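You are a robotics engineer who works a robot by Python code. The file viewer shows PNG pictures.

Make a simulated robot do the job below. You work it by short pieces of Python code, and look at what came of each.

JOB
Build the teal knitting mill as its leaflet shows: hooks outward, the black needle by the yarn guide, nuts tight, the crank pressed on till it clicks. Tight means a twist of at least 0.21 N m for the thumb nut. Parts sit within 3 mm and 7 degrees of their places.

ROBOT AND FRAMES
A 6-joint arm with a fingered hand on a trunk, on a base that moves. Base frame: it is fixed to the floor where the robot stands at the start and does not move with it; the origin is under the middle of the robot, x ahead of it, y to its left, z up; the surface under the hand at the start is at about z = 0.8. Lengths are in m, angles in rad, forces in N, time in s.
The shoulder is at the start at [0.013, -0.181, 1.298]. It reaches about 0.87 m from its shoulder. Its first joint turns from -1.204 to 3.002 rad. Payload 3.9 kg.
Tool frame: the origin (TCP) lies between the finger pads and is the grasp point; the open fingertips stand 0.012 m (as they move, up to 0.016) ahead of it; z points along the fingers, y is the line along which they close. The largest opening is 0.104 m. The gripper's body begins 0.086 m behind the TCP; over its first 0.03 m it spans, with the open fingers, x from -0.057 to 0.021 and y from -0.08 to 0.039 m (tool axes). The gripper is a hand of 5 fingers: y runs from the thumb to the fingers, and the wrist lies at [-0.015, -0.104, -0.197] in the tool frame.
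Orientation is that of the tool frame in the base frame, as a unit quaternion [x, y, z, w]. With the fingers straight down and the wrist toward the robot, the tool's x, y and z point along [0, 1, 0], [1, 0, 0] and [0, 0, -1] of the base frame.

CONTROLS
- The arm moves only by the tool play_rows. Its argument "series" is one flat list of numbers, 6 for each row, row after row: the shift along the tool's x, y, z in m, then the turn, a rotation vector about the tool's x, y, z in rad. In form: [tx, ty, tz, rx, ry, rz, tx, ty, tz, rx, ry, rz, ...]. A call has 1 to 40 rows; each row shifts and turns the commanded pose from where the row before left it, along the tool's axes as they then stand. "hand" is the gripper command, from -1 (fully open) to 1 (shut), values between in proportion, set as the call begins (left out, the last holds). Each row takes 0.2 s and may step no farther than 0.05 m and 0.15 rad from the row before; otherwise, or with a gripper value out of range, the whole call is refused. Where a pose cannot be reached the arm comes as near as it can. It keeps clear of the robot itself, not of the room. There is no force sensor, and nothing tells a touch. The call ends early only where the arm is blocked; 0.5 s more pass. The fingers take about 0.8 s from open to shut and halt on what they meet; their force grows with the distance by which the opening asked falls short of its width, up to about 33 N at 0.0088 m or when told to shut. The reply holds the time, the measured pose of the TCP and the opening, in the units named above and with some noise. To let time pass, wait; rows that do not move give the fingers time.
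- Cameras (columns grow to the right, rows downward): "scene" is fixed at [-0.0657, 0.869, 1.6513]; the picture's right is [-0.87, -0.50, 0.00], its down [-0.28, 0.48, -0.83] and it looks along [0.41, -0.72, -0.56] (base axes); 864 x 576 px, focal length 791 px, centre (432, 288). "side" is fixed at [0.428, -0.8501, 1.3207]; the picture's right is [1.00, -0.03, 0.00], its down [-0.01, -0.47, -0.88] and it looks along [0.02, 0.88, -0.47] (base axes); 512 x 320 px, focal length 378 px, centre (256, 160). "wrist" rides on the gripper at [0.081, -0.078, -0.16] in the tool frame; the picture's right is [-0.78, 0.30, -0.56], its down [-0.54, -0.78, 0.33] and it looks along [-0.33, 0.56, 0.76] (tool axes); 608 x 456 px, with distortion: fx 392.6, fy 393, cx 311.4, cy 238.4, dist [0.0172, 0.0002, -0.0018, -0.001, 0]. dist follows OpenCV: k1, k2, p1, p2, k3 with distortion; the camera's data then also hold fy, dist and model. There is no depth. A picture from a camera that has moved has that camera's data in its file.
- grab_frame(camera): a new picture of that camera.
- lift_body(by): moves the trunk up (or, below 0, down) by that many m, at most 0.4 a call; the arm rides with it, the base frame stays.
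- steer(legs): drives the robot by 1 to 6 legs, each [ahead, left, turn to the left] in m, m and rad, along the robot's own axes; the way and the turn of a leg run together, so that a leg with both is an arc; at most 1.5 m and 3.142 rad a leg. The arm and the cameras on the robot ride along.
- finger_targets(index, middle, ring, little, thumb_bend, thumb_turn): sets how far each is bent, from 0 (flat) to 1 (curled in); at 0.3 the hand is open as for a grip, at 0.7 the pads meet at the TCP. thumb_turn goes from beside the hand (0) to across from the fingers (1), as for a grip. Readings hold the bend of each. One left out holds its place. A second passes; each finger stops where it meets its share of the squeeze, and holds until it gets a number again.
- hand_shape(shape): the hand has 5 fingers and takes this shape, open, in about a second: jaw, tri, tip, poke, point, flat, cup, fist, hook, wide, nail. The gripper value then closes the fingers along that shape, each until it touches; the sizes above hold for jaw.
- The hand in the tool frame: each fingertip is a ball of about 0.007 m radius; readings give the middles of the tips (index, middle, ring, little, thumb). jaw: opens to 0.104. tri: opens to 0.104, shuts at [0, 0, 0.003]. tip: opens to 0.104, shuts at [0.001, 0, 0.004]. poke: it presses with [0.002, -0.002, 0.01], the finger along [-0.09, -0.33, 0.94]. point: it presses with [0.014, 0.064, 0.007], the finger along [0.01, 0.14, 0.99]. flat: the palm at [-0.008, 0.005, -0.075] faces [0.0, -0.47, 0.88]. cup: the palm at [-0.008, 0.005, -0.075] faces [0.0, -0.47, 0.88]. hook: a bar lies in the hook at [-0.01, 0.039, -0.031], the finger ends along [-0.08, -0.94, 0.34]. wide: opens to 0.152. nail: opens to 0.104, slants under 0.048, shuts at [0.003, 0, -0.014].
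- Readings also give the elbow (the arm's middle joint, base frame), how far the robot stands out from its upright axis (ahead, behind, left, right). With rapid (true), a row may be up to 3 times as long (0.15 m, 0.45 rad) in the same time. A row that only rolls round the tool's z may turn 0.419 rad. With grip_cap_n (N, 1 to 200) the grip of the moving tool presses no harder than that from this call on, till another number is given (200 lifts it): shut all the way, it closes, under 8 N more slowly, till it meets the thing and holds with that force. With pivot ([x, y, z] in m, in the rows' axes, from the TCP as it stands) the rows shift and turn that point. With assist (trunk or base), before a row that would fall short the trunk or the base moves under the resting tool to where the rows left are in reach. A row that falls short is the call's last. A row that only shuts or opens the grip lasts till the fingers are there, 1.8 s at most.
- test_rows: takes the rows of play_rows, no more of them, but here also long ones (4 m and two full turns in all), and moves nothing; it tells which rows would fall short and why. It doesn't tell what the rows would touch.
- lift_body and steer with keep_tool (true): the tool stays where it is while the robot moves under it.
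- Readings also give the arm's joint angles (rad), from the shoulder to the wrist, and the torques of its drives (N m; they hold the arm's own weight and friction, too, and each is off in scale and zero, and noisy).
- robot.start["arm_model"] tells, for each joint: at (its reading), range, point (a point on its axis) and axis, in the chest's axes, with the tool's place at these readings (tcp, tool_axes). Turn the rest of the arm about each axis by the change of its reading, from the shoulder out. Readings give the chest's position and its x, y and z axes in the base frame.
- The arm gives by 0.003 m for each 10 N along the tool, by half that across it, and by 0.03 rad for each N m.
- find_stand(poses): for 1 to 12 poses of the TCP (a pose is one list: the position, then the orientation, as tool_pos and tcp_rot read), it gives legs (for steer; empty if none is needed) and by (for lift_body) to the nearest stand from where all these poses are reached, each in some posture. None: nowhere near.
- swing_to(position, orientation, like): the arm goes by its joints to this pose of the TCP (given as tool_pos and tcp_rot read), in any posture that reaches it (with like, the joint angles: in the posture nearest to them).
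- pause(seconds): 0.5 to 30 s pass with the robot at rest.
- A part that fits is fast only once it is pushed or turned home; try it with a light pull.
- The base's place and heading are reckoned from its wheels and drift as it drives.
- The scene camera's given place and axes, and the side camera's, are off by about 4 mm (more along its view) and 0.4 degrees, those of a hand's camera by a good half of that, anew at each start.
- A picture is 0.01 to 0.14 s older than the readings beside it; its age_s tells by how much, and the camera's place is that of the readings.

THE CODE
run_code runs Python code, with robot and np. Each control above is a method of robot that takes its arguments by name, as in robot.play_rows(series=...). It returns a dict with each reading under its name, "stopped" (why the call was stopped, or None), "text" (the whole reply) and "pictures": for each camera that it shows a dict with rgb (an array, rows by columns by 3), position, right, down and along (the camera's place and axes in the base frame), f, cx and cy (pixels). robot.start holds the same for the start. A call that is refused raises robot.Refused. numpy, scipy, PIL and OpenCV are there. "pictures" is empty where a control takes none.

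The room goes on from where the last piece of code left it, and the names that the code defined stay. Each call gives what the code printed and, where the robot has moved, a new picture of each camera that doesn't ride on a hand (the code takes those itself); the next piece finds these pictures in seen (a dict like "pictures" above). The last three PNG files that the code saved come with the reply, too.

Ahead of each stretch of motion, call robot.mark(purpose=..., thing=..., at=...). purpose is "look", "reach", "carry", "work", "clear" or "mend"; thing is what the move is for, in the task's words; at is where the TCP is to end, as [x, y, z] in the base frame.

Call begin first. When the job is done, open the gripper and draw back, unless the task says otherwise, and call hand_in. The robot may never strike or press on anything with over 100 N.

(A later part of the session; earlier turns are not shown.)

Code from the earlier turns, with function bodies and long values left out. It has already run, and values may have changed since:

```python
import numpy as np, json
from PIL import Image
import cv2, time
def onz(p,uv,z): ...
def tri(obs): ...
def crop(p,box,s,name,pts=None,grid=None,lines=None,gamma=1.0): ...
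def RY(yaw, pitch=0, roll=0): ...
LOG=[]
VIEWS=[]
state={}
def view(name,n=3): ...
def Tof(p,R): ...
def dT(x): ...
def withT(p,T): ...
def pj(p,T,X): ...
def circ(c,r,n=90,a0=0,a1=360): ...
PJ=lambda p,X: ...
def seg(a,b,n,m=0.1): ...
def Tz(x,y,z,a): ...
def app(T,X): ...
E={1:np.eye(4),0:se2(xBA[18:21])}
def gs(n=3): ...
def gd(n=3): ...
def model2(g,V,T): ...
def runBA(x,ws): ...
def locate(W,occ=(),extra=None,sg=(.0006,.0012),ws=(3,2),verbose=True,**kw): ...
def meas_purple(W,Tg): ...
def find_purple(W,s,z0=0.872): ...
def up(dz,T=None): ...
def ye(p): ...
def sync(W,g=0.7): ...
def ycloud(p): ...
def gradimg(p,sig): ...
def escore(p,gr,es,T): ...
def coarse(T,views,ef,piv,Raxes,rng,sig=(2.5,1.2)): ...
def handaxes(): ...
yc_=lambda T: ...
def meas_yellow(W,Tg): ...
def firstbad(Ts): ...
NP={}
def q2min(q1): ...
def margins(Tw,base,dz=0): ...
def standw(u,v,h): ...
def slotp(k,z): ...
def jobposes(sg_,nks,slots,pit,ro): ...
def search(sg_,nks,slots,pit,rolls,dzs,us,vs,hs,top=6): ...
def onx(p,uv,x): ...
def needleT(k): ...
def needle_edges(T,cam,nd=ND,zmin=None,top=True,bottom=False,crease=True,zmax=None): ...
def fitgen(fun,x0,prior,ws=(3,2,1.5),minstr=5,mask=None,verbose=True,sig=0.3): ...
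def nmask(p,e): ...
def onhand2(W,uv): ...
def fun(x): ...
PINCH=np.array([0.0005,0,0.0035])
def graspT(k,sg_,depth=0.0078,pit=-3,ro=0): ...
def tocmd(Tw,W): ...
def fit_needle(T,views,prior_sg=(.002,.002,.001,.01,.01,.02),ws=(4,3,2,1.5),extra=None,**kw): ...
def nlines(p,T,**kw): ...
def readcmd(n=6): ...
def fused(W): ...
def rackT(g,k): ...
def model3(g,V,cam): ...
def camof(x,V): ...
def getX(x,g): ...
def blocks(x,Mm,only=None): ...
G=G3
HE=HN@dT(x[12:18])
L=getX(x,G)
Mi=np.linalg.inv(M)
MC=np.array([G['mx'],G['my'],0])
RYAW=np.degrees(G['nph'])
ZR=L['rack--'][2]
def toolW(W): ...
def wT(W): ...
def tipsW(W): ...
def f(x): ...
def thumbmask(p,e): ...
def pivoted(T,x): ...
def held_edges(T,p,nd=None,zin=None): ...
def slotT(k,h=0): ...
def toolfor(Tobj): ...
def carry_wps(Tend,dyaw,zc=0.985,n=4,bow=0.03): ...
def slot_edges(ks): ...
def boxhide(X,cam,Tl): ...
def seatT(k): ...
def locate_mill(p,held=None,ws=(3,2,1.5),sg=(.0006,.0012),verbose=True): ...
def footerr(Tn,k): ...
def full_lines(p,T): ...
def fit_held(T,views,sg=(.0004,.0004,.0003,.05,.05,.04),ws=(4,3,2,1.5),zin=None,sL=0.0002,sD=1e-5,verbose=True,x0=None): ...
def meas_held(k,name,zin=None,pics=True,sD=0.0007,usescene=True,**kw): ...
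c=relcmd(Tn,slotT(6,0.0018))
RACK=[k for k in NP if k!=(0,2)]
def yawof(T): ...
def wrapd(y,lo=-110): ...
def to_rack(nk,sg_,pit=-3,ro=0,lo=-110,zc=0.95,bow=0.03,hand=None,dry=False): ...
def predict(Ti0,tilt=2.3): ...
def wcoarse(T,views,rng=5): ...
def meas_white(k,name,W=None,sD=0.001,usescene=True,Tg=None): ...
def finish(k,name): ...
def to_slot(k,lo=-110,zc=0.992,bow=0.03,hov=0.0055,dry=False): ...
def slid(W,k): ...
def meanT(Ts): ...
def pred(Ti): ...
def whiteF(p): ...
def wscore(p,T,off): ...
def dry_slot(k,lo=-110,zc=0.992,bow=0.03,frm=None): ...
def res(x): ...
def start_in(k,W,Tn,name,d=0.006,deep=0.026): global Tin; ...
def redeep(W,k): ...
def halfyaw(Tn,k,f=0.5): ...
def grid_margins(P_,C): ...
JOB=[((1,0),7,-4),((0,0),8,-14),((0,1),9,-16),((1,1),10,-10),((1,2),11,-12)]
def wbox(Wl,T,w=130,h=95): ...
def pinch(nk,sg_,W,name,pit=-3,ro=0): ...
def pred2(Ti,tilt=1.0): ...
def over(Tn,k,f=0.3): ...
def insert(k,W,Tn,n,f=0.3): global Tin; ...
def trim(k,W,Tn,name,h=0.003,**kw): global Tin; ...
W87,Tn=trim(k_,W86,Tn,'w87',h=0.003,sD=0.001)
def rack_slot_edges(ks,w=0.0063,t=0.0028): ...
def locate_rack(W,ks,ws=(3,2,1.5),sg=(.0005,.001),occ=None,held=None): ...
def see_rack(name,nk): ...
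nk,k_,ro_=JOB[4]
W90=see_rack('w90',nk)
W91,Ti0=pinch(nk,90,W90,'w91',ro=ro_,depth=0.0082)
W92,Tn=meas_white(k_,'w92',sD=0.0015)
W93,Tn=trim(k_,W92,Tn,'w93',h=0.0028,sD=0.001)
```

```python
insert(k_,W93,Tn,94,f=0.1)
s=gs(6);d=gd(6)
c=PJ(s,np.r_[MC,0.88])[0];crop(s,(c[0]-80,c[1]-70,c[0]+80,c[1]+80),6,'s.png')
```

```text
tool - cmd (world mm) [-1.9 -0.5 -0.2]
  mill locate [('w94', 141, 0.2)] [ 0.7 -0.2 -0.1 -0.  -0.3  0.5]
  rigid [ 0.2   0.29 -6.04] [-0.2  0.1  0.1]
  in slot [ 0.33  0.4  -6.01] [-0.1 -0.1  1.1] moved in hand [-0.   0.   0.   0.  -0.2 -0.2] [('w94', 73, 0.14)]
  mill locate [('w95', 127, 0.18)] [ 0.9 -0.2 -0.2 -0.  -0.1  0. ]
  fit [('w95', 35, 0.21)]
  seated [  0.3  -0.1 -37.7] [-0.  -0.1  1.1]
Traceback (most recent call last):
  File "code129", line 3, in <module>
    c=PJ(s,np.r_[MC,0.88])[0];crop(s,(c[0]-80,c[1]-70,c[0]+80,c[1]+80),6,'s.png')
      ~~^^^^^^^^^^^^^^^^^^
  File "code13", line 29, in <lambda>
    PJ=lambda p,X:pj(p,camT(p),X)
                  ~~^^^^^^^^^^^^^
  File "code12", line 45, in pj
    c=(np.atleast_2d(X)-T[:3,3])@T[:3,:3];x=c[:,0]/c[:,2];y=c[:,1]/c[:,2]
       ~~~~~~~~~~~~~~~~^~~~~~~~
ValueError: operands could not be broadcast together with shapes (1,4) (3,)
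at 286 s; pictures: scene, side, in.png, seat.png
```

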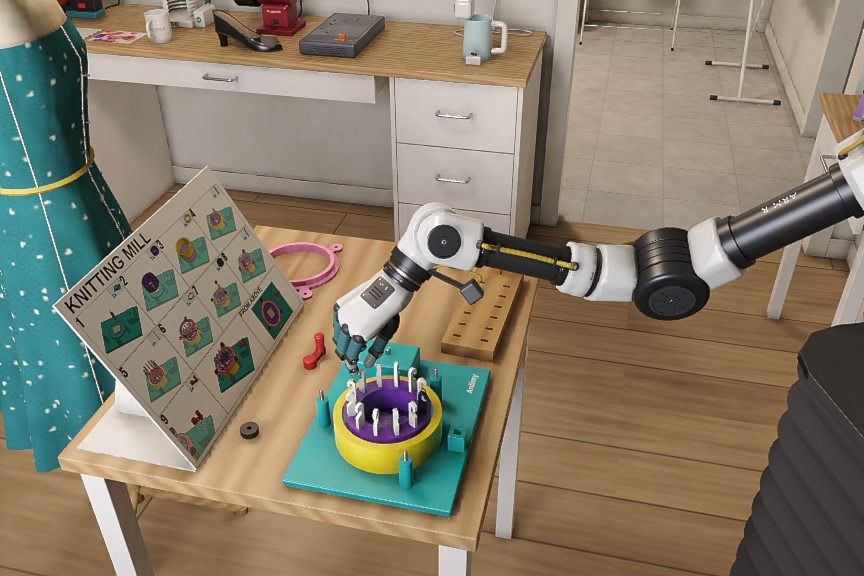

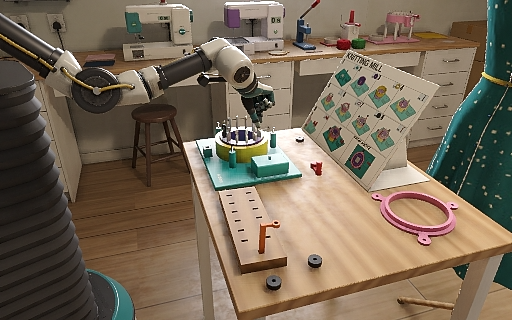

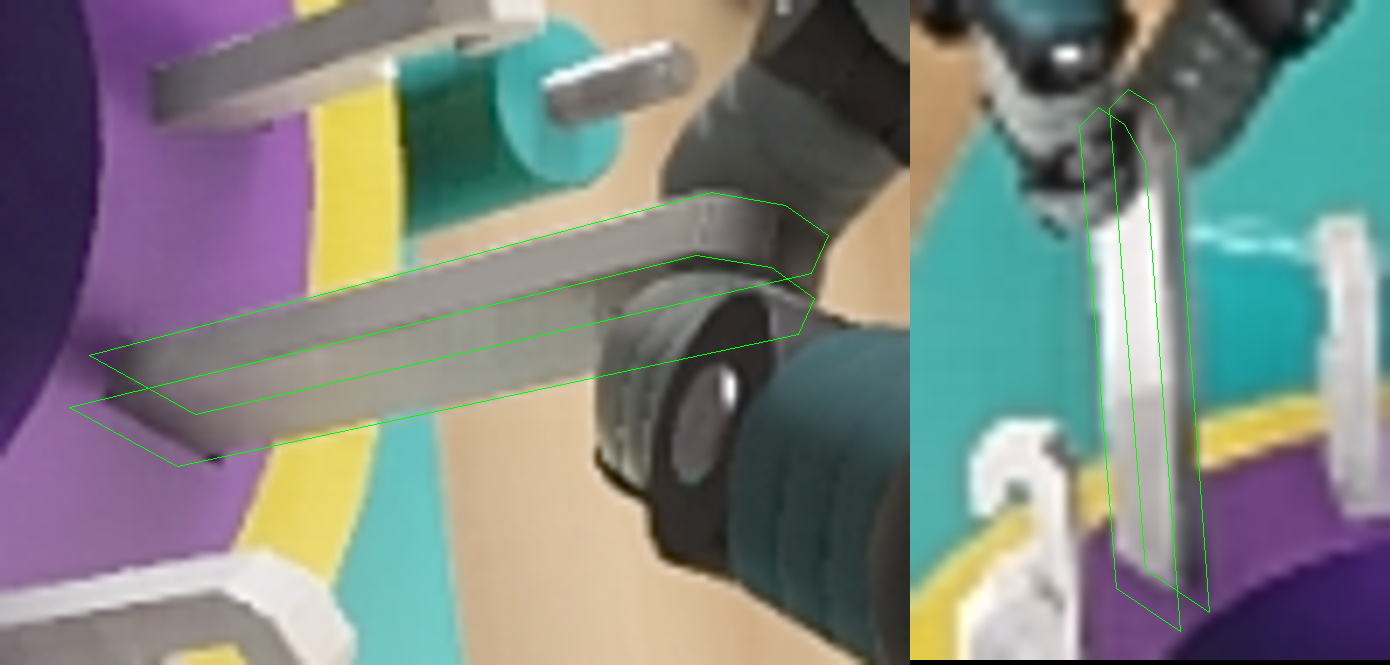

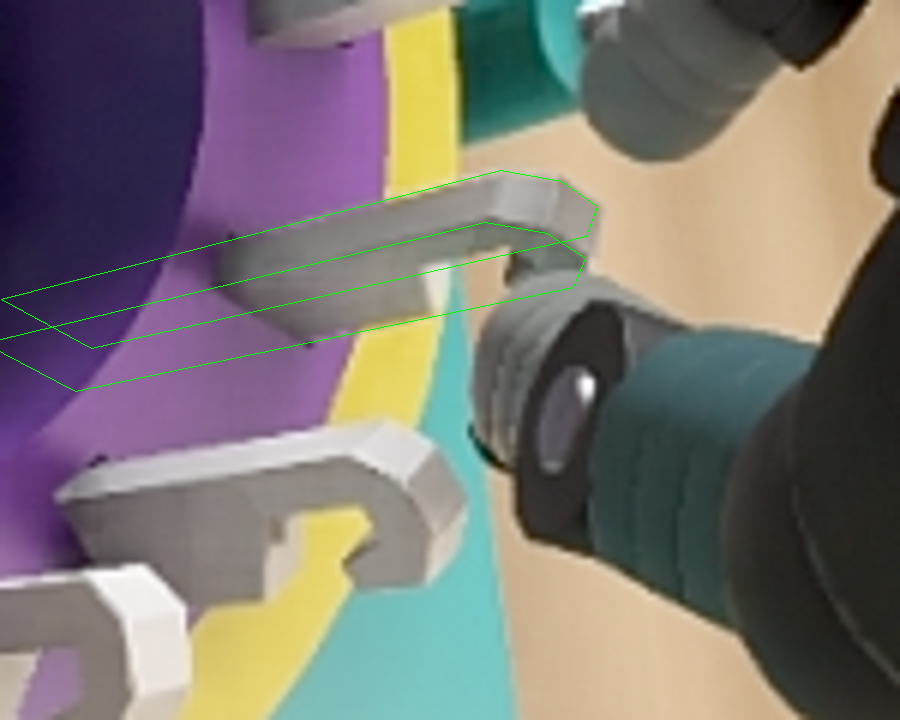

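```python
print([(v['name'],v['stand']) for v in VIEWS][:30])
print({k:np.round(v,4) for k,v in L.items()})
pc=(L['pinkA']+L['pinkB']+L['pinkC'])/3
c=PJ(s,pc)[0];a=crop(s,(c[0]-50,c[1]-35,c[0]+50,c[1]+40),10,'s.png')
c=PJ(d,pc)[0];b=crop(d,(c[0]-55,c[1]-32,c[0]+55,c[1]+38),10,'d.png')
for v in VIEWS:
    if v['name'][0]!='w':continue
    T=wT(v);x=app(np.linalg.inv(T),pc)
    if x[2]>0:
        u=pj(v,T,pc)[0]
        if 0<u[0]<608 and 0<u[1]<456 and not onhand2(v,u[None])[0]:print(v['name'],u.round(),round(x[2],2))
```

```text
[('w0', 0), ('w1b', 1), ('w2', 1), ('w2b', 1), ('w3', 1), ('w3b', 1), ('w3c', 1), ('w4', 1), ('w5', 1), ('w6', 1), ('w7', 1), ('w8', 1), ('w9', 1), ('w10', 1), ('w11', 1), ('wp0', 1), ('wp1', 1), ('wp2', 1), ('wp3', 1), ('w13', 1), ('w14', 1), ('w15', 1), ('w16', 1), ('w17', 1), ('w18', 1), ('w19', 1), ('w20', 1), ('w21', 1), ('w22', 2), ('w23', 2)]
{'shaft': array([0.4862, 0.0465, 0.8603]), 'socket': array([0.3112, 0.1402, 0.8425]), 'nut1': array([0.5976, 0.2597, 0.8147]), 'nut2': array([ 0.5541, -0.3007,  0.8147]), 'nut3': array([ 0.4709, -0.3541,  0.8148]), 'eye': array([ 0.4784, -0.2826,  0.8887]), 'pinkA': array([ 0.7465, -0.0735,  0.8072]), 'pinkB': array([ 0.7941, -0.2402,  0.8072]), 'pinkC': array([ 0.9142, -0.1155,  0.8072]), 'rack--': array([ 0.4129, -0.3231,  0.8236]), 'knob': array([0.6219, 0.049 , 0.8368]), 'hub': array([0.6162, 0.086 , 0.815 ]), 'leaf tr': array([ 0.8736, -0.009 ,  1.0667]), 'leaf tl': array([0.7578, 0.3955, 1.0666]), 'studA': array([0.5063, 0.1957, 0.8786]), 'studB': array([0.3382, 0.2382, 0.8786]), 'studC': array([0.3855, 0.0714, 0.8786])}
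w0 [247.  60.] 0.6
w2 [407. 413.] 0.44
w2b [406. 412.] 0.44
w16 [333. 161.] 0.43
w17 [330. 175.] 0.44
w18 [330. 175.] 0.44
w49 [442. 157.] 0.66
w50 [451. 137.] 0.65
w51 [464.  64.] 0.59
w52 [472.  65.] 0.59
w53 [479.  60.] 0.58
w56 [331.  33.] 0.59
w57 [333.  17.] 0.57
w58 [341.   6.] 0.56
w74 [369. 115.] 0.64
w75 [344. 127.] 0.65
w76 [350. 124.] 0.65
w77 [360. 119.] 0.63
at 286 s; pictures: s.png, d.png
```

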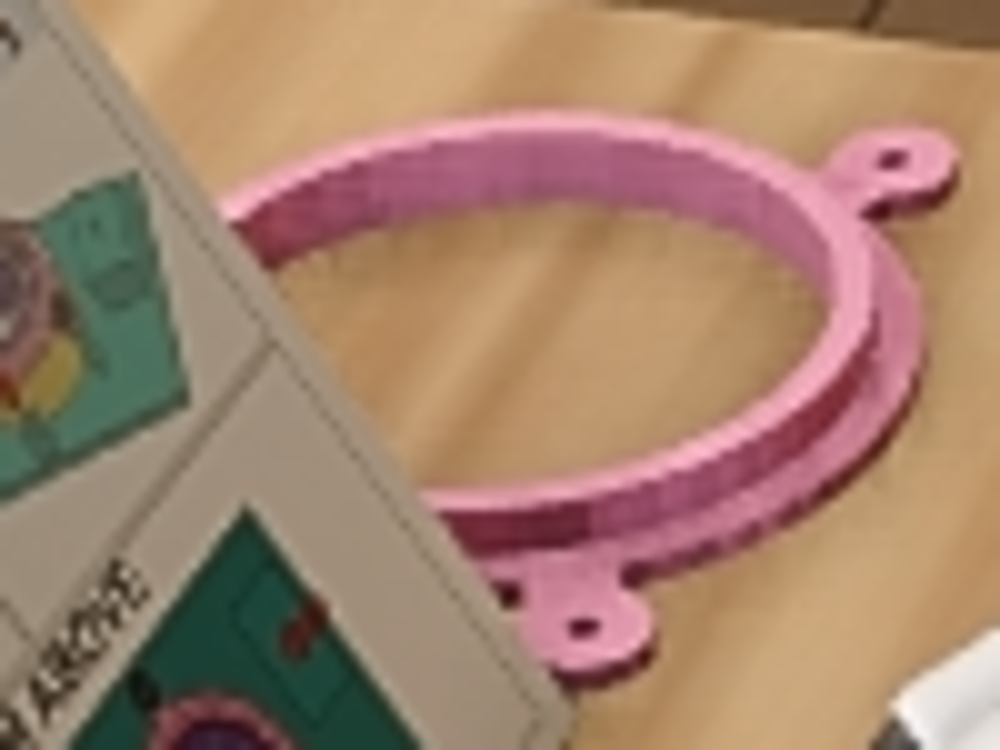

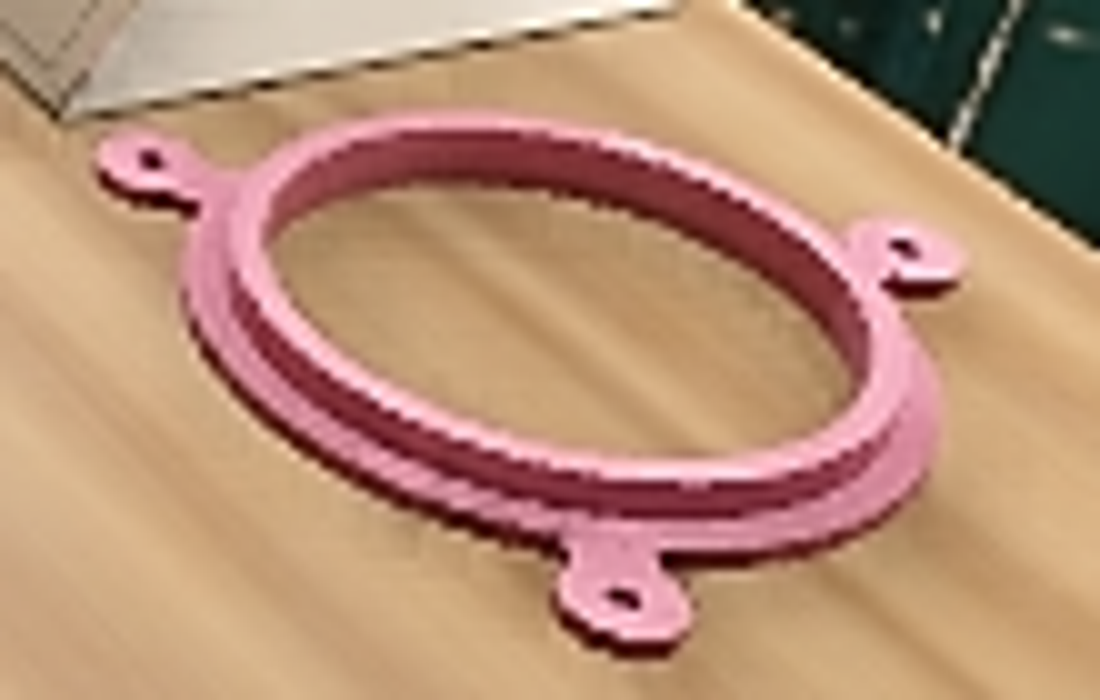

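```python
print(G)
V={v['name']:v for v in VIEWS}
ims=[]
for n in['w2','w16','w51']:
    v=V[n];u=pj(v,wT(v),pc)[0];ims.append(crop(v,(u[0]-110,u[1]-80,u[0]+110,u[1]+80),3,'x.png'))
im=Image.new('RGB',(660*3,480));[im.paste(a,(660*i,0)) for i,a in enumerate(ims)];im.save('x.png')
```

```text
{'mx': np.float64(0.41002454821930895), 'my': np.float64(0.16844188415361563), 'mpsi': np.float64(0.2761857769130055), 'zp': np.float64(0.8148798005562119), 'pu': np.float64(0.118973453205143), 'pv0': np.float64(-0.1777554420366553), 'pv1': np.float64(0.11877688917989702), 'sq': np.float64(0.027415541249741566), 'zsq': np.float64(0.8283143062744822), 'dr': np.float64(0.06356411498004577), 'zd': np.float64(0.8208542316266508), 'sR': np.float64(0.10010400837292976), 'zs': np.float64(0.87856497609901), 'px': np.float64(0.5896891305787842), 'py': np.float64(-0.07847913921539096), 'pz': np.float64(0.8470397991573868), 'pph': np.float64(0.3626559750886457), 'Ro': np.float64(0.06291269788699133), 'Ri': np.float64(0.040403069912955565), 's0': np.float64(0.04571721733592905), 's1': np.float64(0.0582640353731276), 'sw': np.float64(0.0027587452461285385), 'yx': np.float64(0.6524780463858506), 'yy': np.float64(-0.23744355416205967), 'yRo': np.float64(0.07818709674246503), 'yRi': np.float64(0.06571240458145682), 'rp': np.float64(0.009303389803976934), 'zpo': np.float64(0.8618113351651826), 'rs': np.float64(0.0029430295512353393), 'bu': np.float64(-0.10286462966134517), 'hb': np.float64(0.0118179843340367), 'zb': np.float64(0.8430410883327267), 'hh': np.float64(0.0054749611087311694), 'hv': np.float64(0.005520216915609417), 'qx': np.float64(0.41048522591709535), 'qy': np.float64(0.16797854102393864), 'qz': np.float64(0.8673427432374761), 'qph': np.float64(1.8484442989316787), 'nx': np.float64(0.4288189435541217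), 'ny': np.float64(-0.0784465883867168), 'nph': np.float64(0.2183710751399524), 'nz': np.float64(0.8855737275200416), 'nsp': np.float64(0.034071926731022495), 'nrow': np.float64(0.04815246329134476), 'nw': np.float64(0.005864016392139165), 'nt': np.float64(0.0023367640426907766)}
at 286 s; pictures: x.png
```

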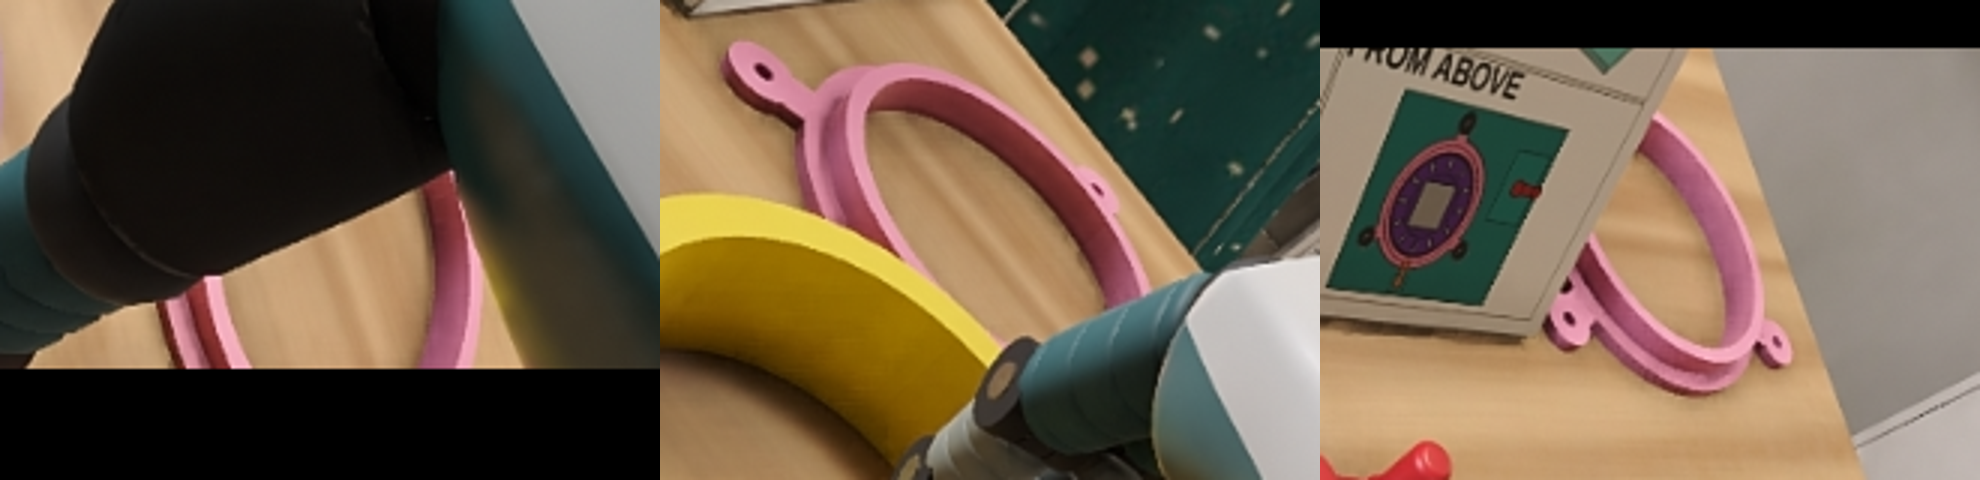

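```python
PK=dict(ri=0.064,rc=0.072,rf=0.081,hf=0.005,hc=0.019,rt=0.0135,rh=0.004,ht=0.006,R=0.1001)
def pink_solid(q,g):
    r=np.hypot(q[...,0],q[...,1]);z=q[...,2];e=0.0004
    m=(r>g['ri']+e)&(z>e)&(((r<g['rc']-e)&(z<g['hc']-e))|((r<g['rf']-e)&(z<g['hf']-e)))
    for i in range(3):
        a=i*2*np.pi/3;x=q[...,0]*np.cos(a)+q[...,1]*np.sin(a);y=-q[...,0]*np.sin(a)+q[...,1]*np.cos(a);dd=np.hypot(x-g['R'],y)
        m|=(z>e)&(z<g['ht']-e)&(((dd<g['rt']-e)&(dd>g['rh']+e))|((np.abs(y)<0.008)&(x>g['rc'])&(x<g['R']-0.006)))
    return m
def pink_model(g):
    o=[];w=[]
    for r,z,k in((g['ri'],g['hc'],1),(g['rc'],g['hc'],1),(g['ri'],0,.7),(g['rc'],g['hf'],.5)):
        for i in range(3):o.append(circ((0,0,z),r,34,120*i+(1 if z!=g['hf'] else 12),120*i+(119 if z!=g['hf'] else 108)));w.append(k)
    for i in range(3):
        for z,k in((g['hf'],.8),(0,.7)):o.append(circ((0,0,z),g['rf'],30,120*i+12,120*i+108));w.append(k)
        c=g['R']*np.array([np.cos(i*2*np.pi/3),np.sin(i*2*np.pi/3)])
        o+=[circ((*c,g['ht']),g['rt'],26,120*i-120,120*i+120),circ((*c,0),g['rt'],26,120*i-120,120*i+120),circ((*c,g['ht']),g['rh'],14,0,335)];w+=[1.2,.8,1.2]
    return o,np.concatenate([np.full(len(e),k) for e,k in zip(o,w)])
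def pink_vis(T,cam,g):
    o,w=pink_model(g);X=np.concatenate(o);c=app(np.linalg.inv(T),cam);dv=c-X;dv/=np.linalg.norm(dv,axis=1)[:,None]
    t=np.r_[np.linspace(0.0012,0.03,30),np.linspace(0.032,0.2,60)]
    return w*~pink_solid(X[:,None,:]+t[None,:,None]*dv[:,None,:],g).any(1)
def pinkmask(p,e):
    a=p['rgb'].astype(float);m=((a[...,0]>a[...,1]*1.22)&(a[...,2]>a[...,1]*0.95)&(a[...,0]>60)).astype(np.uint8);m=cv2.dilate(m,np.ones((3,3),np.uint8))
    ij=np.clip(np.round(e).astype(int),0,[m.shape[1]-1,m.shape[0]-1]);return (m[ij[:,1],ij[:,0]]>0)
aC=np.arctan2(*(L['pinkC']-pc)[[1,0]]);TK=Tz(pc[0],pc[1],0.8015,aC)
vs=[s,d]+[withT(V[n],wT(V[n])) for n in('w16','w51','w2')]
ks=['ri','rc','rf','hf','hc','rt','rh','ht']
for it in range(2):
    vis=[pink_vis(TK,p['position'],PK) for p in vs]
    def f(x):
        g=dict(PK,**{k:PK[k]+x[4+i] for i,k in enumerate(ks)});T=TK@Tz(x[0],x[1],x[2],x[3]);o,_=pink_model(g)
        return [(p,[PJ(p,app(T,e))+x[12+2*j:14+2*j]*1000 for e in o],w) for j,(p,w) in enumerate(zip(vs,vis))]
    x=fitgen(f,np.zeros(12+2*len(vs)),lambda x:x/np.r_[.003,.003,.001,.02,[.003]*8,[.0005]*4,[.001]*6],ws=(4,3,2),mask=pinkmask)
    ln=f(x);PK=dict(PK,**{k:PK[k]+x[4+i] for i,k in enumerate(ks)});TK=TK@Tz(x[0],x[1],x[2],x[3]);print({k:round(v*1000,1) for k,v in PK.items()},TK[:3,3],np.degrees(np.arctan2(TK[1,0],TK[0,0])),(x[12:]*1000).round(1))
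def vispts(l):return np.concatenate(l[1])[l[2]>0]
c=PJ(s,pc)[0];crop(s,(c[0]-50,c[1]-35,c[0]+50,c[1]+40),8,'s.png',pts=vispts(ln[0]))
c=PJ(d,pc)[0];crop(d,(c[0]-55,c[1]-32,c[0]+55,c[1]+38),8,'d.png',pts=vispts(ln[1]))
u=PJ(vs[2],pc)[0];crop(vs[2],(u[0]-110,u[1]-80,u[0]+110,u[1]+80),5,'x.png',pts=vispts(ln[2]))
print(app(Mi,TK[:3,3]))
```

```text
fit [('scene', 339, 0.11), ('side', 452, 0.1), ('w16', 216, 0.09), ('w51', 291, 0.07), ('w2', 55, 0.1)]
{'ri': np.float64(65.7), 'rc': np.float64(73.0), 'rf': np.float64(82.0), 'hf': np.float64(5.9), 'hc': np.float64(16.9), 'rt': np.float64(12.8), 'rh': np.float64(3.2), 'ht': np.float64(5.9), 'R': 100.1} [ 0.81755057 -0.14342319  0.80106868] 15.956829454603982 [-0.4 -0.2  0.4 -0.1  1.  -0.1  0.1 -0.8  0.1 -0.4]
  fit [('scene', 340, 0.11), ('side', 456, 0.1), ('w16', 220, 0.1), ('w51', 291, 0.07), ('w2', 55, 0.1)]
{'ri': np.float64(65.7), 'rc': np.float64(73.0), 'rf': np.float64(82.0), 'hf': np.float64(5.9), 'hc': np.float64(16.9), 'rt': np.float64(12.8), 'rh': np.float64(3.2), 'ht': np.float64(5.9), 'R': 100.1} [ 0.81750462 -0.14341511  0.80101444] 15.94824755760392 [-0.4 -0.2  0.4 -0.1  1.  -0.1  0.1 -0.9  0.2 -0.4]
[ 0.30699795 -0.41115332  0.80101444]
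at 286 s; pictures: s.png, d.png, x.png
```

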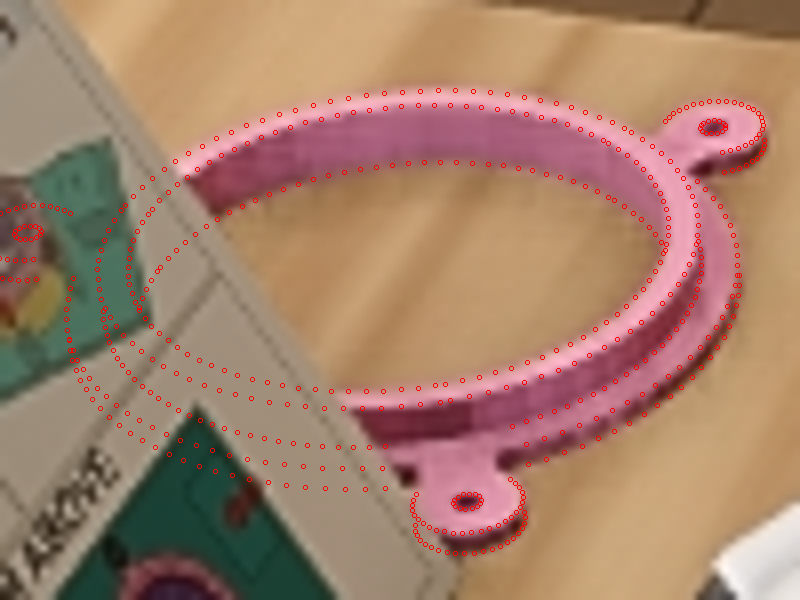

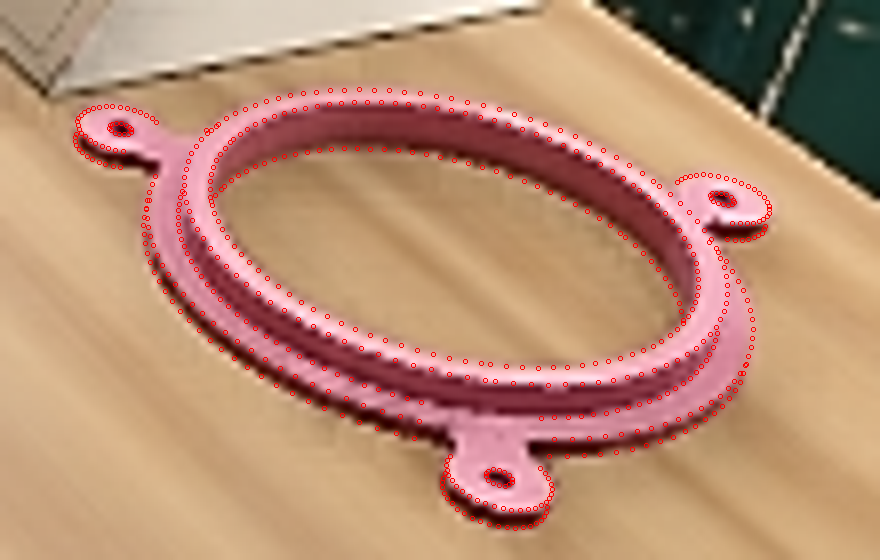

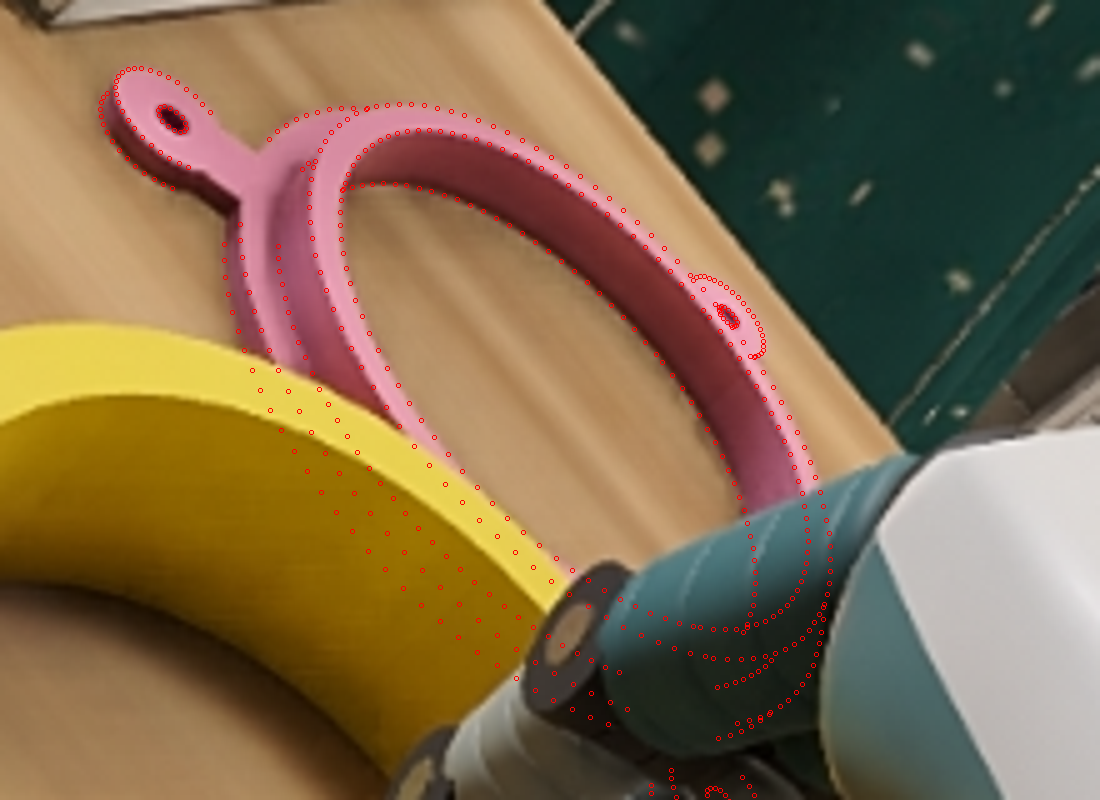

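```python
v=V['w47'];print(v['r']['fingertips'],v['r']['bend'])
crop(v,(260,190,440,400),6,'x.png',grid=10,pts=pj(v,HE,np.array(v['r']['fingertips'])),gamma=0.6)
s=gs(8);Tt=W95T=[w_ for w_ in VIEWS if w_['name']=='w95'][-1]['Tt']
c=PJ(s,app(Tt,[0,0,-0.04]))[0];crop(s,(c[0]-45,c[1]-55,c[0]+55,c[1]+45),10,'s.png',grid=10,pts=PJ(s,app(Tt,np.array(state['r']['fingertips']))))
d=gd(8);c=PJ(d,app(Tt,[0,0,-0.04]))[0];crop(d,(c[0]-30,c[1]-30,c[0]+30,c[1]+30),14,'d.png',grid=10,pts=PJ(d,app(Tt,np.array(state['r']['fingertips']))),gamma=0.6)
import collections
bb=collections.OrderedDict()
for r in LOG:
    if 'bend' in r: bb[(r['bend'][0],r['bend'][1])]=(r['fingertips'][0],r['fingertips'][1])
for k in sorted(bb)[::3]:print(k,bb[k])
```

```text
[[0.001, 0.0137, 0.0044], [-0.008, -0.0038, -0.0465], [-0.0252, -0.0065, -0.0545], [-0.0356, -0.0089, -0.061], [-0.0002, -0.0138, 0.0038]] [0.65, 0.93, 0.95, 0.96, 0.66, 1.0]
(0.14, 0.16) ([0.0061, 0.0819, -0.014], [-0.0106, 0.0817, -0.014])
(0.31, 0.3) ([0.0091, 0.0592, 0.003], [-0.0084, 0.0604, 0.0036])
(0.54, 0.54) ([0.0079, 0.0278, 0.0042], [-0.008, 0.0272, 0.0044])
(0.63, 0.67) ([0.0061, 0.0143, 0.0042], [-0.0146, 0.0119, 0.0032])
(0.64, 0.64) ([0.0082, 0.0141, 0.005], [-0.0079, 0.015, 0.0042])
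(0.64, 0.95) ([0.0001, 0.0133, 0.004], [-0.0095, -0.0031, -0.0508])
(0.65, 0.93) ([0.001, 0.0132, 0.0038], [-0.0073, -0.0036, -0.0468])
(0.66, 0.66) ([0.0084, 0.0111, 0.0055], [-0.0081, 0.0106, 0.0053])
(0.66, 1.0) ([0.001, 0.0069, 0.0053], [-0.0075, -0.0036, -0.0576])
(0.67, 0.68) ([0.0089, 0.0107, 0.0042], [-0.0068, 0.01, 0.0046])
(0.67, 1.0) ([0.0018, 0.0082, 0.0051], [-0.0083, -0.0015, -0.057])
(0.68, 0.96) ([0.0006, 0.0084, 0.0046], [-0.0073, -0.0035, -0.0522])
(0.68, 1.0) ([0.0017, 0.007, 0.0038], [-0.0075, -0.0036, -0.0576])
(0.69, 0.99) ([0.0014, 0.0074, 0.0037], [-0.0085, -0.003, -0.0565])
(0.7, 0.97) ([0.0013, 0.0062, 0.004], [-0.0077, -0.0028, -0.0543])
at 286 s; pictures: x.png, s.png, d.png
```

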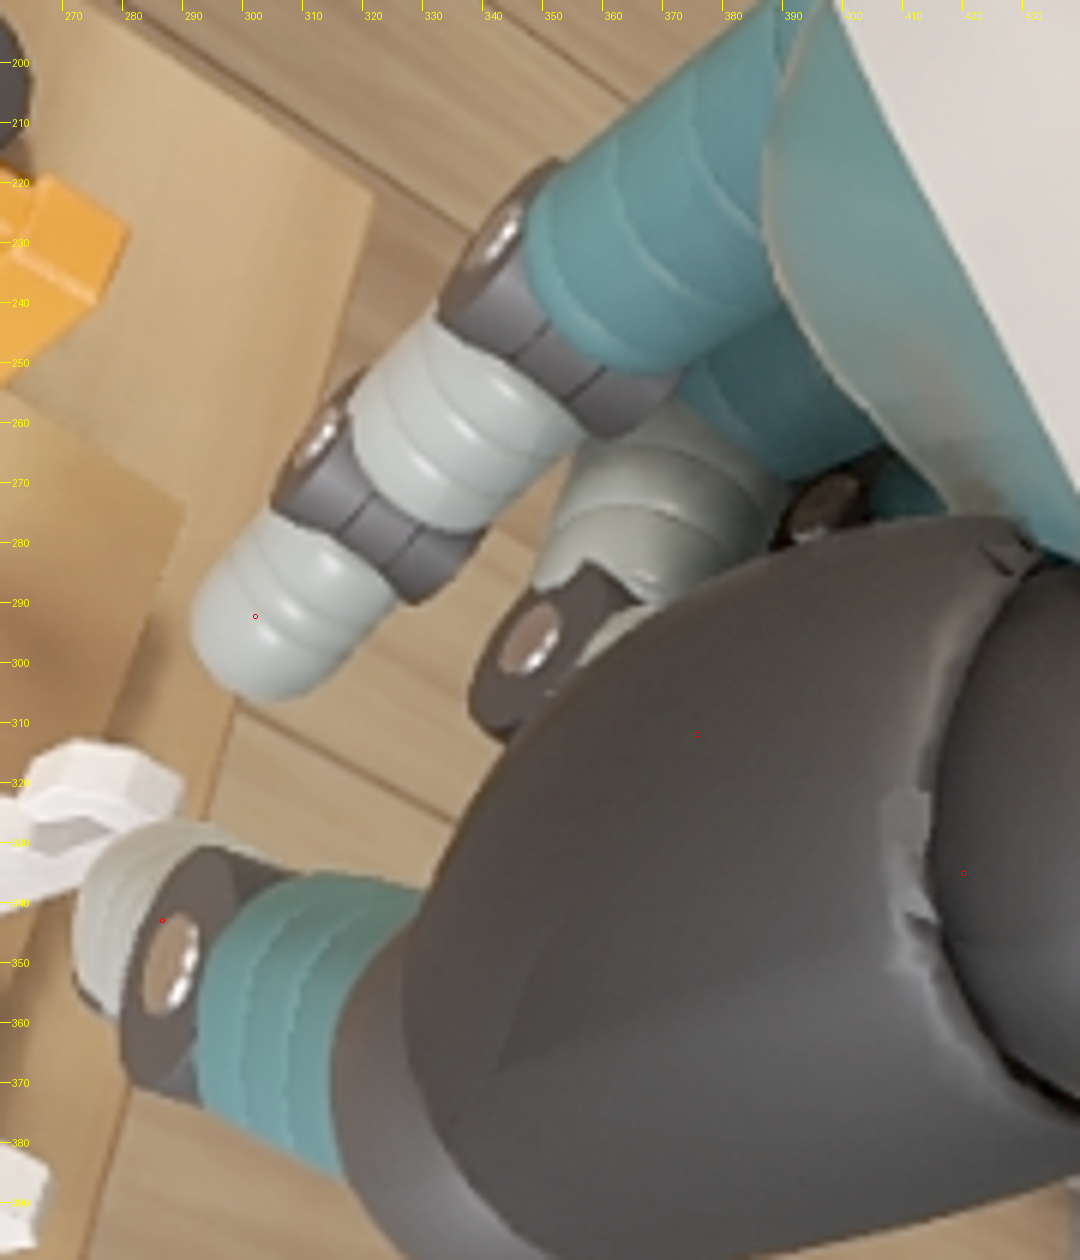

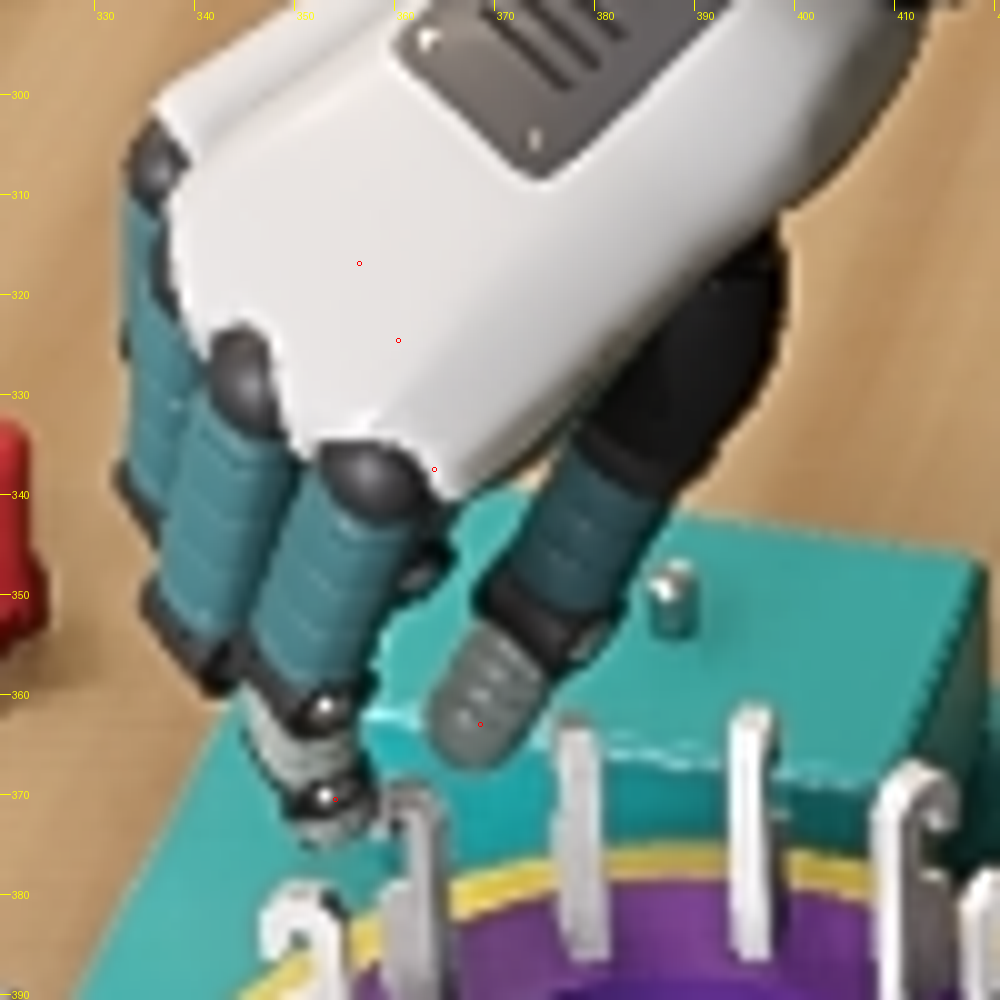

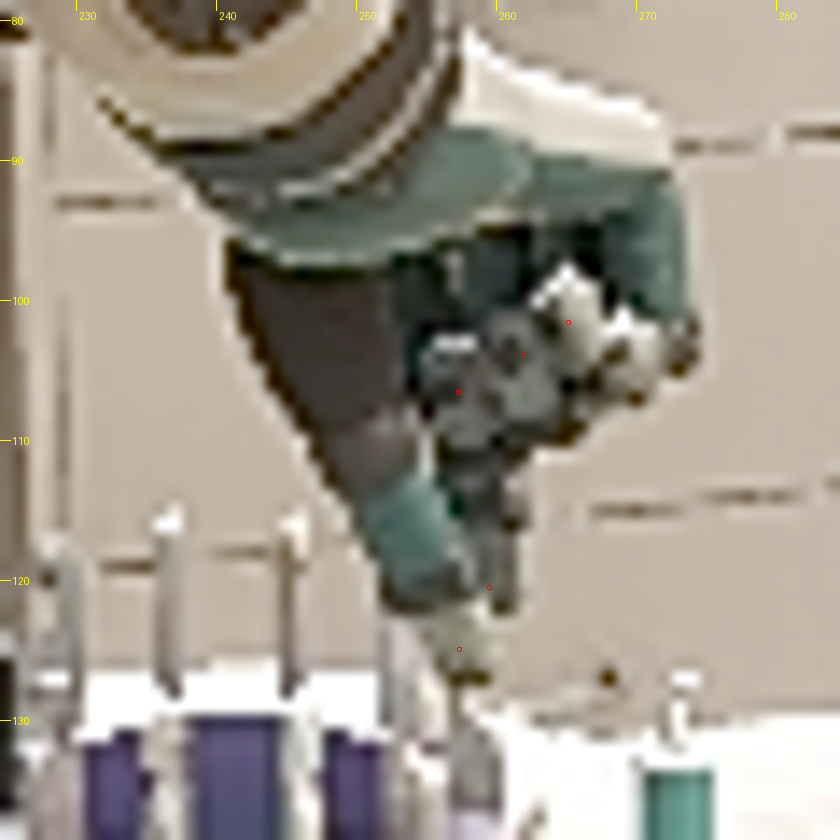

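```python
def ray_tool(v,uv):
    q=withT(v,HE);P_=onz(q,uv,0.0);dv=np.ravel(P_)-HE[:3,3];return HE[:3,3],dv/np.linalg.norm(dv)
def atx(v,uv,x):
    o,dv=ray_tool(v,uv);return ((o+dv*(x-o[0])/dv[0])*1000).round(1)
for nm,uv,xs in[('iDIP',(312.5,263),(.009,.010,.011)),('iPIP',(342,228.5),(.011,.013,.015)),('mDIP',(347.8,296.3),(-.002,0,.002)),('rDIP',(396.3,274.5),(-.018,-.016)),('tIP',(288,350.3),(.008,.0095,.011))]:
    print(nm,[atx(v,uv,x) for x in xs])
# widths of the index knuckles: ends of the barrel seen in the picture
for nm,uv,Y in[('iDIP far',(329,289),None),('iPIP far',(361,262),None)]:
    print(nm,[atx(v,uv,x) for x in(-.008,-.006,-.004)])
# triangulate index discs with the scene picture of the present pose
W95=[w_ for w_ in VIEWS if w_['name']=='w95'][-1];Wl=withT(W95,W95['Tt']@HE)
crop(W95,(260,190,440,400),5,'x.png',grid=10,gamma=0.5)
for nm,uw,us in[('iDIP',(312.5,263),(352.7,370)),('iPIP',(342,228.5),(352.7,361))]:
    X=tri([(Wl,uw),(s,us)]);X=X[0] if isinstance(X,tuple) else X;print(nm,(app(np.linalg.inv(W95['Tt']),X)*1000).round(1))
```

```text
iDIP [array([  9. ,  21.3, -12. ]), array([ 10. ,  20. , -14.1]), array([ 11. ,  18.6, -16.2])]
iPIP [array([ 11. ,  32.1, -33.1]), array([ 13. ,  28.9, -36.8]), array([ 15. ,  25.8, -40.5])]
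mDIP [array([ -2. ,   3.4, -33.1]), array([  0. ,   1.5, -36.2]), array([  2. ,  -0.5, -39.4])]
rDIP [array([-18. ,  21.7, -41.7]), array([-16. ,  19.7, -44.1])]
tIP [array([  8. , -23.9, -16.5]), array([  9.5, -25. , -19.5]), array([ 11. , -26. , -22.5])]
iDIP far [array([-8. , 18.3, -5.1]), array([-6. , 16.2, -8.6]), array([ -4. ,  14. , -12.2])]
iPIP far [array([ -8. ,  27.6, -26.6]), array([ -6. ,  25.3, -29.7]), array([ -4. ,  22.9, -32.7])]
iDIP [ 7.5 23.1 -9.4]
iPIP [ 11.4  30.9 -34.8]
at 286 s; pictures: x.png
```

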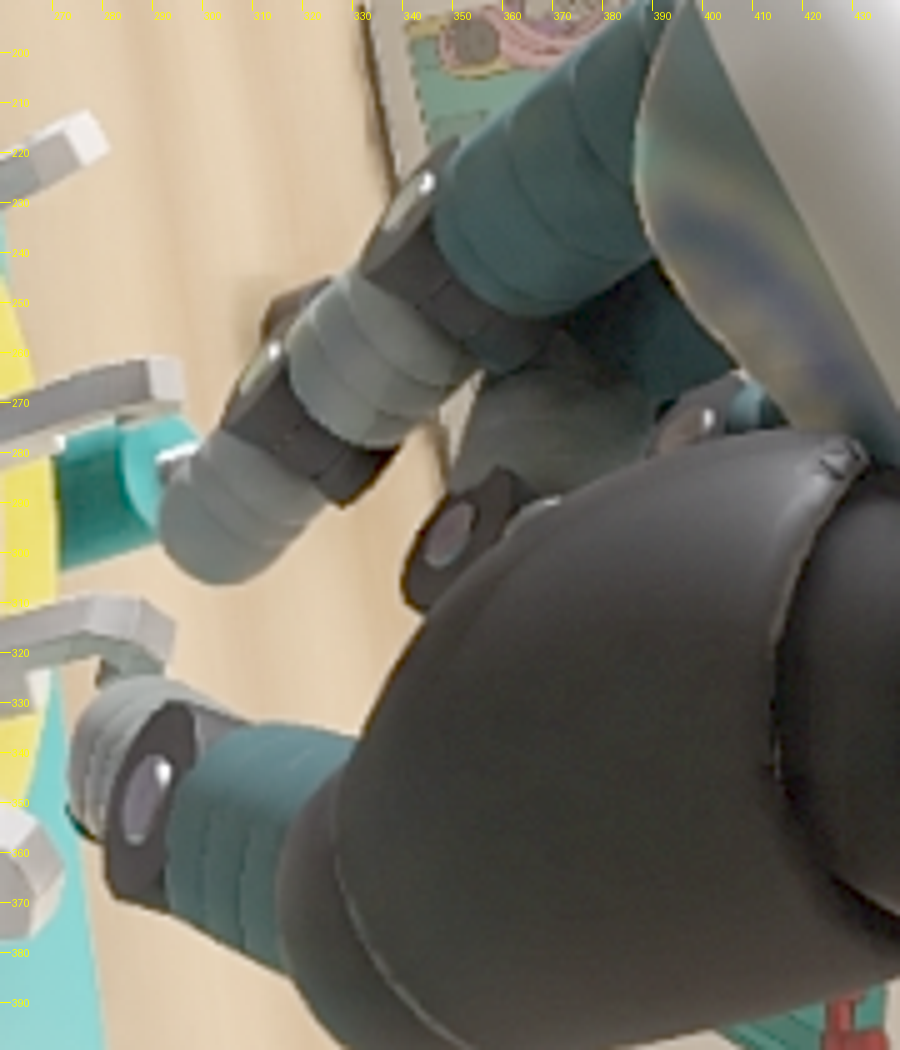

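```python
KYAW=np.degrees(np.arctan2(TK[1,0],TK[0,0]))
def wallT(Tring,ang,pit=-10,h=0.012,r=0.0694,ro=0):
    p=app(Tring,[r*np.cos(np.radians(ang)),r*np.sin(np.radians(ang)),h]);R=RY(np.degrees(np.arctan2(Tring[1,0],Tring[0,0]))+ang-180,pit,ro);return Tof(p-R@PINCH,R)
TKF=Tz(G['mx'],G['my'],G['zpo'],G['mpsi'])
C=np.array([(dz,u,v,h) for dz in(0,-0.08,-0.16,-0.24) for u in(-0.45,-0.5,-0.56,-0.62) for v in(-0.35,-0.28,-0.21,-0.14,-0.07,0,0.07,0.14) for h in(-15,0,15,30,45)])
angs=[105,135,165,195,225,255,285]
P_=[]
for a_ in angs:P_+=[wallT(TK,a_),up(0.06,wallT(TK,a_,-18))]
mp=grid_margins(np.array(P_),C).reshape(len(C),-1,2).min(2)
P_=[]
for a_ in angs:P_+=[wallT(TKF,a_),wallT(TKF,a_,-22),up(0.07,wallT(TKF,a_,-18))]
mq=grid_margins(np.array(P_),C).reshape(len(C),-1,3).min(2)
for j,a_ in enumerate(angs):
    o=np.argsort(-mp[:,j])[:3];print('pick',a_,[(C[i].tolist(),round(float(mp[i,j]),2)) for i in o])
    o=[i for i in np.argsort(-mp[:,j]) if C[i,0]==0][:2];print('   dz0',[(C[i].tolist(),round(float(mp[i,j]),2)) for i in o])
for j,a_ in enumerate(angs):
    for j2,b_ in enumerate(angs):
        if (a_-b_)%120==0:
            m=np.minimum(mp[:,j],mq[:,j2]);i=m.argmax();print('both',a_,b_,C[i],round(m[i],2))
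```

```text
pick 105 [([-0.24, -0.45, -0.07, 45.0], 0.45), ([-0.24, -0.45, -0.14, 45.0], 0.3), ([-0.16, -0.45, -0.07, 30.0], 0.25)]
   dz0 [([0.0, -0.45, -0.07, 45.0], 0.07), ([0.0, -0.45, -0.14, 45.0], 0.05)]
pick 135 [([-0.16, -0.45, 0.07, 30.0], 0.57), ([-0.24, -0.45, 0.0, 30.0], 0.55), ([-0.08, -0.45, -0.07, 30.0], 0.53)]
   dz0 [([0.0, -0.45, -0.14, 45.0], 0.52), ([0.0, -0.45, -0.07, 45.0], 0.52)]
pick 165 [([-0.08, -0.45, -0.14, 30.0], 0.7), ([-0.08, -0.5, -0.21, 45.0], 0.68), ([-0.08, -0.45, -0.28, 45.0], 0.68)]
   dz0 [([0.0, -0.45, -0.28, 45.0], 0.61), ([0.0, -0.45, -0.21, 45.0], 0.6)]
pick 195 [([-0.24, -0.5, -0.28, 30.0], 0.73), ([-0.24, -0.45, -0.14, 15.0], 0.7), ([-0.16, -0.5, -0.28, 30.0], 0.68)]
   dz0 [([0.0, -0.45, -0.35, 30.0], 0.47), ([0.0, -0.45, -0.21, 15.0], 0.43)]
pick 225 [([-0.24, -0.45, -0.35, 30.0], 0.73), ([-0.16, -0.45, -0.35, 30.0], 0.69), ([-0.24, -0.45, -0.28, 30.0], 0.61)]
   dz0 [([0.0, -0.45, -0.35, 30.0], 0.44), ([0.0, -0.45, -0.28, 30.0], 0.38)]
pick 255 [([-0.24, -0.45, -0.35, 45.0], 0.46), ([-0.16, -0.45, -0.35, 45.0], 0.4), ([-0.24, -0.45, -0.28, 45.0], 0.33)]
   dz0 [([0.0, -0.45, -0.35, 15.0], -0.8), ([0.0, -0.45, -0.35, 45.0], -0.92)]
pick 285 [([-0.08, -0.45, -0.35, 15.0], -1.2), ([-0.16, -0.45, -0.35, 15.0], -1.22), ([-0.08, -0.45, -0.28, 15.0], -1.22)]
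   dz0 [([0.0, -0.45, -0.35, 15.0], -1.31), ([0.0, -0.45, -0.28, 15.0], -1.46)]
both 105 105 [ 0.   -0.45  0.   45.  ] -0.14
both 105 225 [ 0.   -0.45 -0.07 45.  ] -0.01
both 135 135 [-0.24 -0.62 -0.14 45.  ] -0.02
both 135 255 [-0.16 -0.56 -0.21 45.  ] 0.3
both 165 165 [-0.16 -0.62 -0.07 45.  ] -0.02
both 165 285 [-0.08 -0.5  -0.21 45.  ] 0.56
both 195 195 [-0.24 -0.62 -0.14 45.  ] 0.08
both 225 105 [-0.16 -0.5  -0.14 30.  ] -0.25
both 225 225 [-0.24 -0.56 -0.28 45.  ] 0.04
both 255 135 [-0.24 -0.45 -0.28 45.  ] -0.34
both 255 255 [-0.16 -0.45 -0.28 45.  ] 0.1
both 285 165 [-0.24 -0.45 -0.35 15.  ] -1.26
both 285 285 [-0.08 -0.45 -0.35 15.  ] -1.2
at 286 s; pictures: none, as the robot has not moved
```

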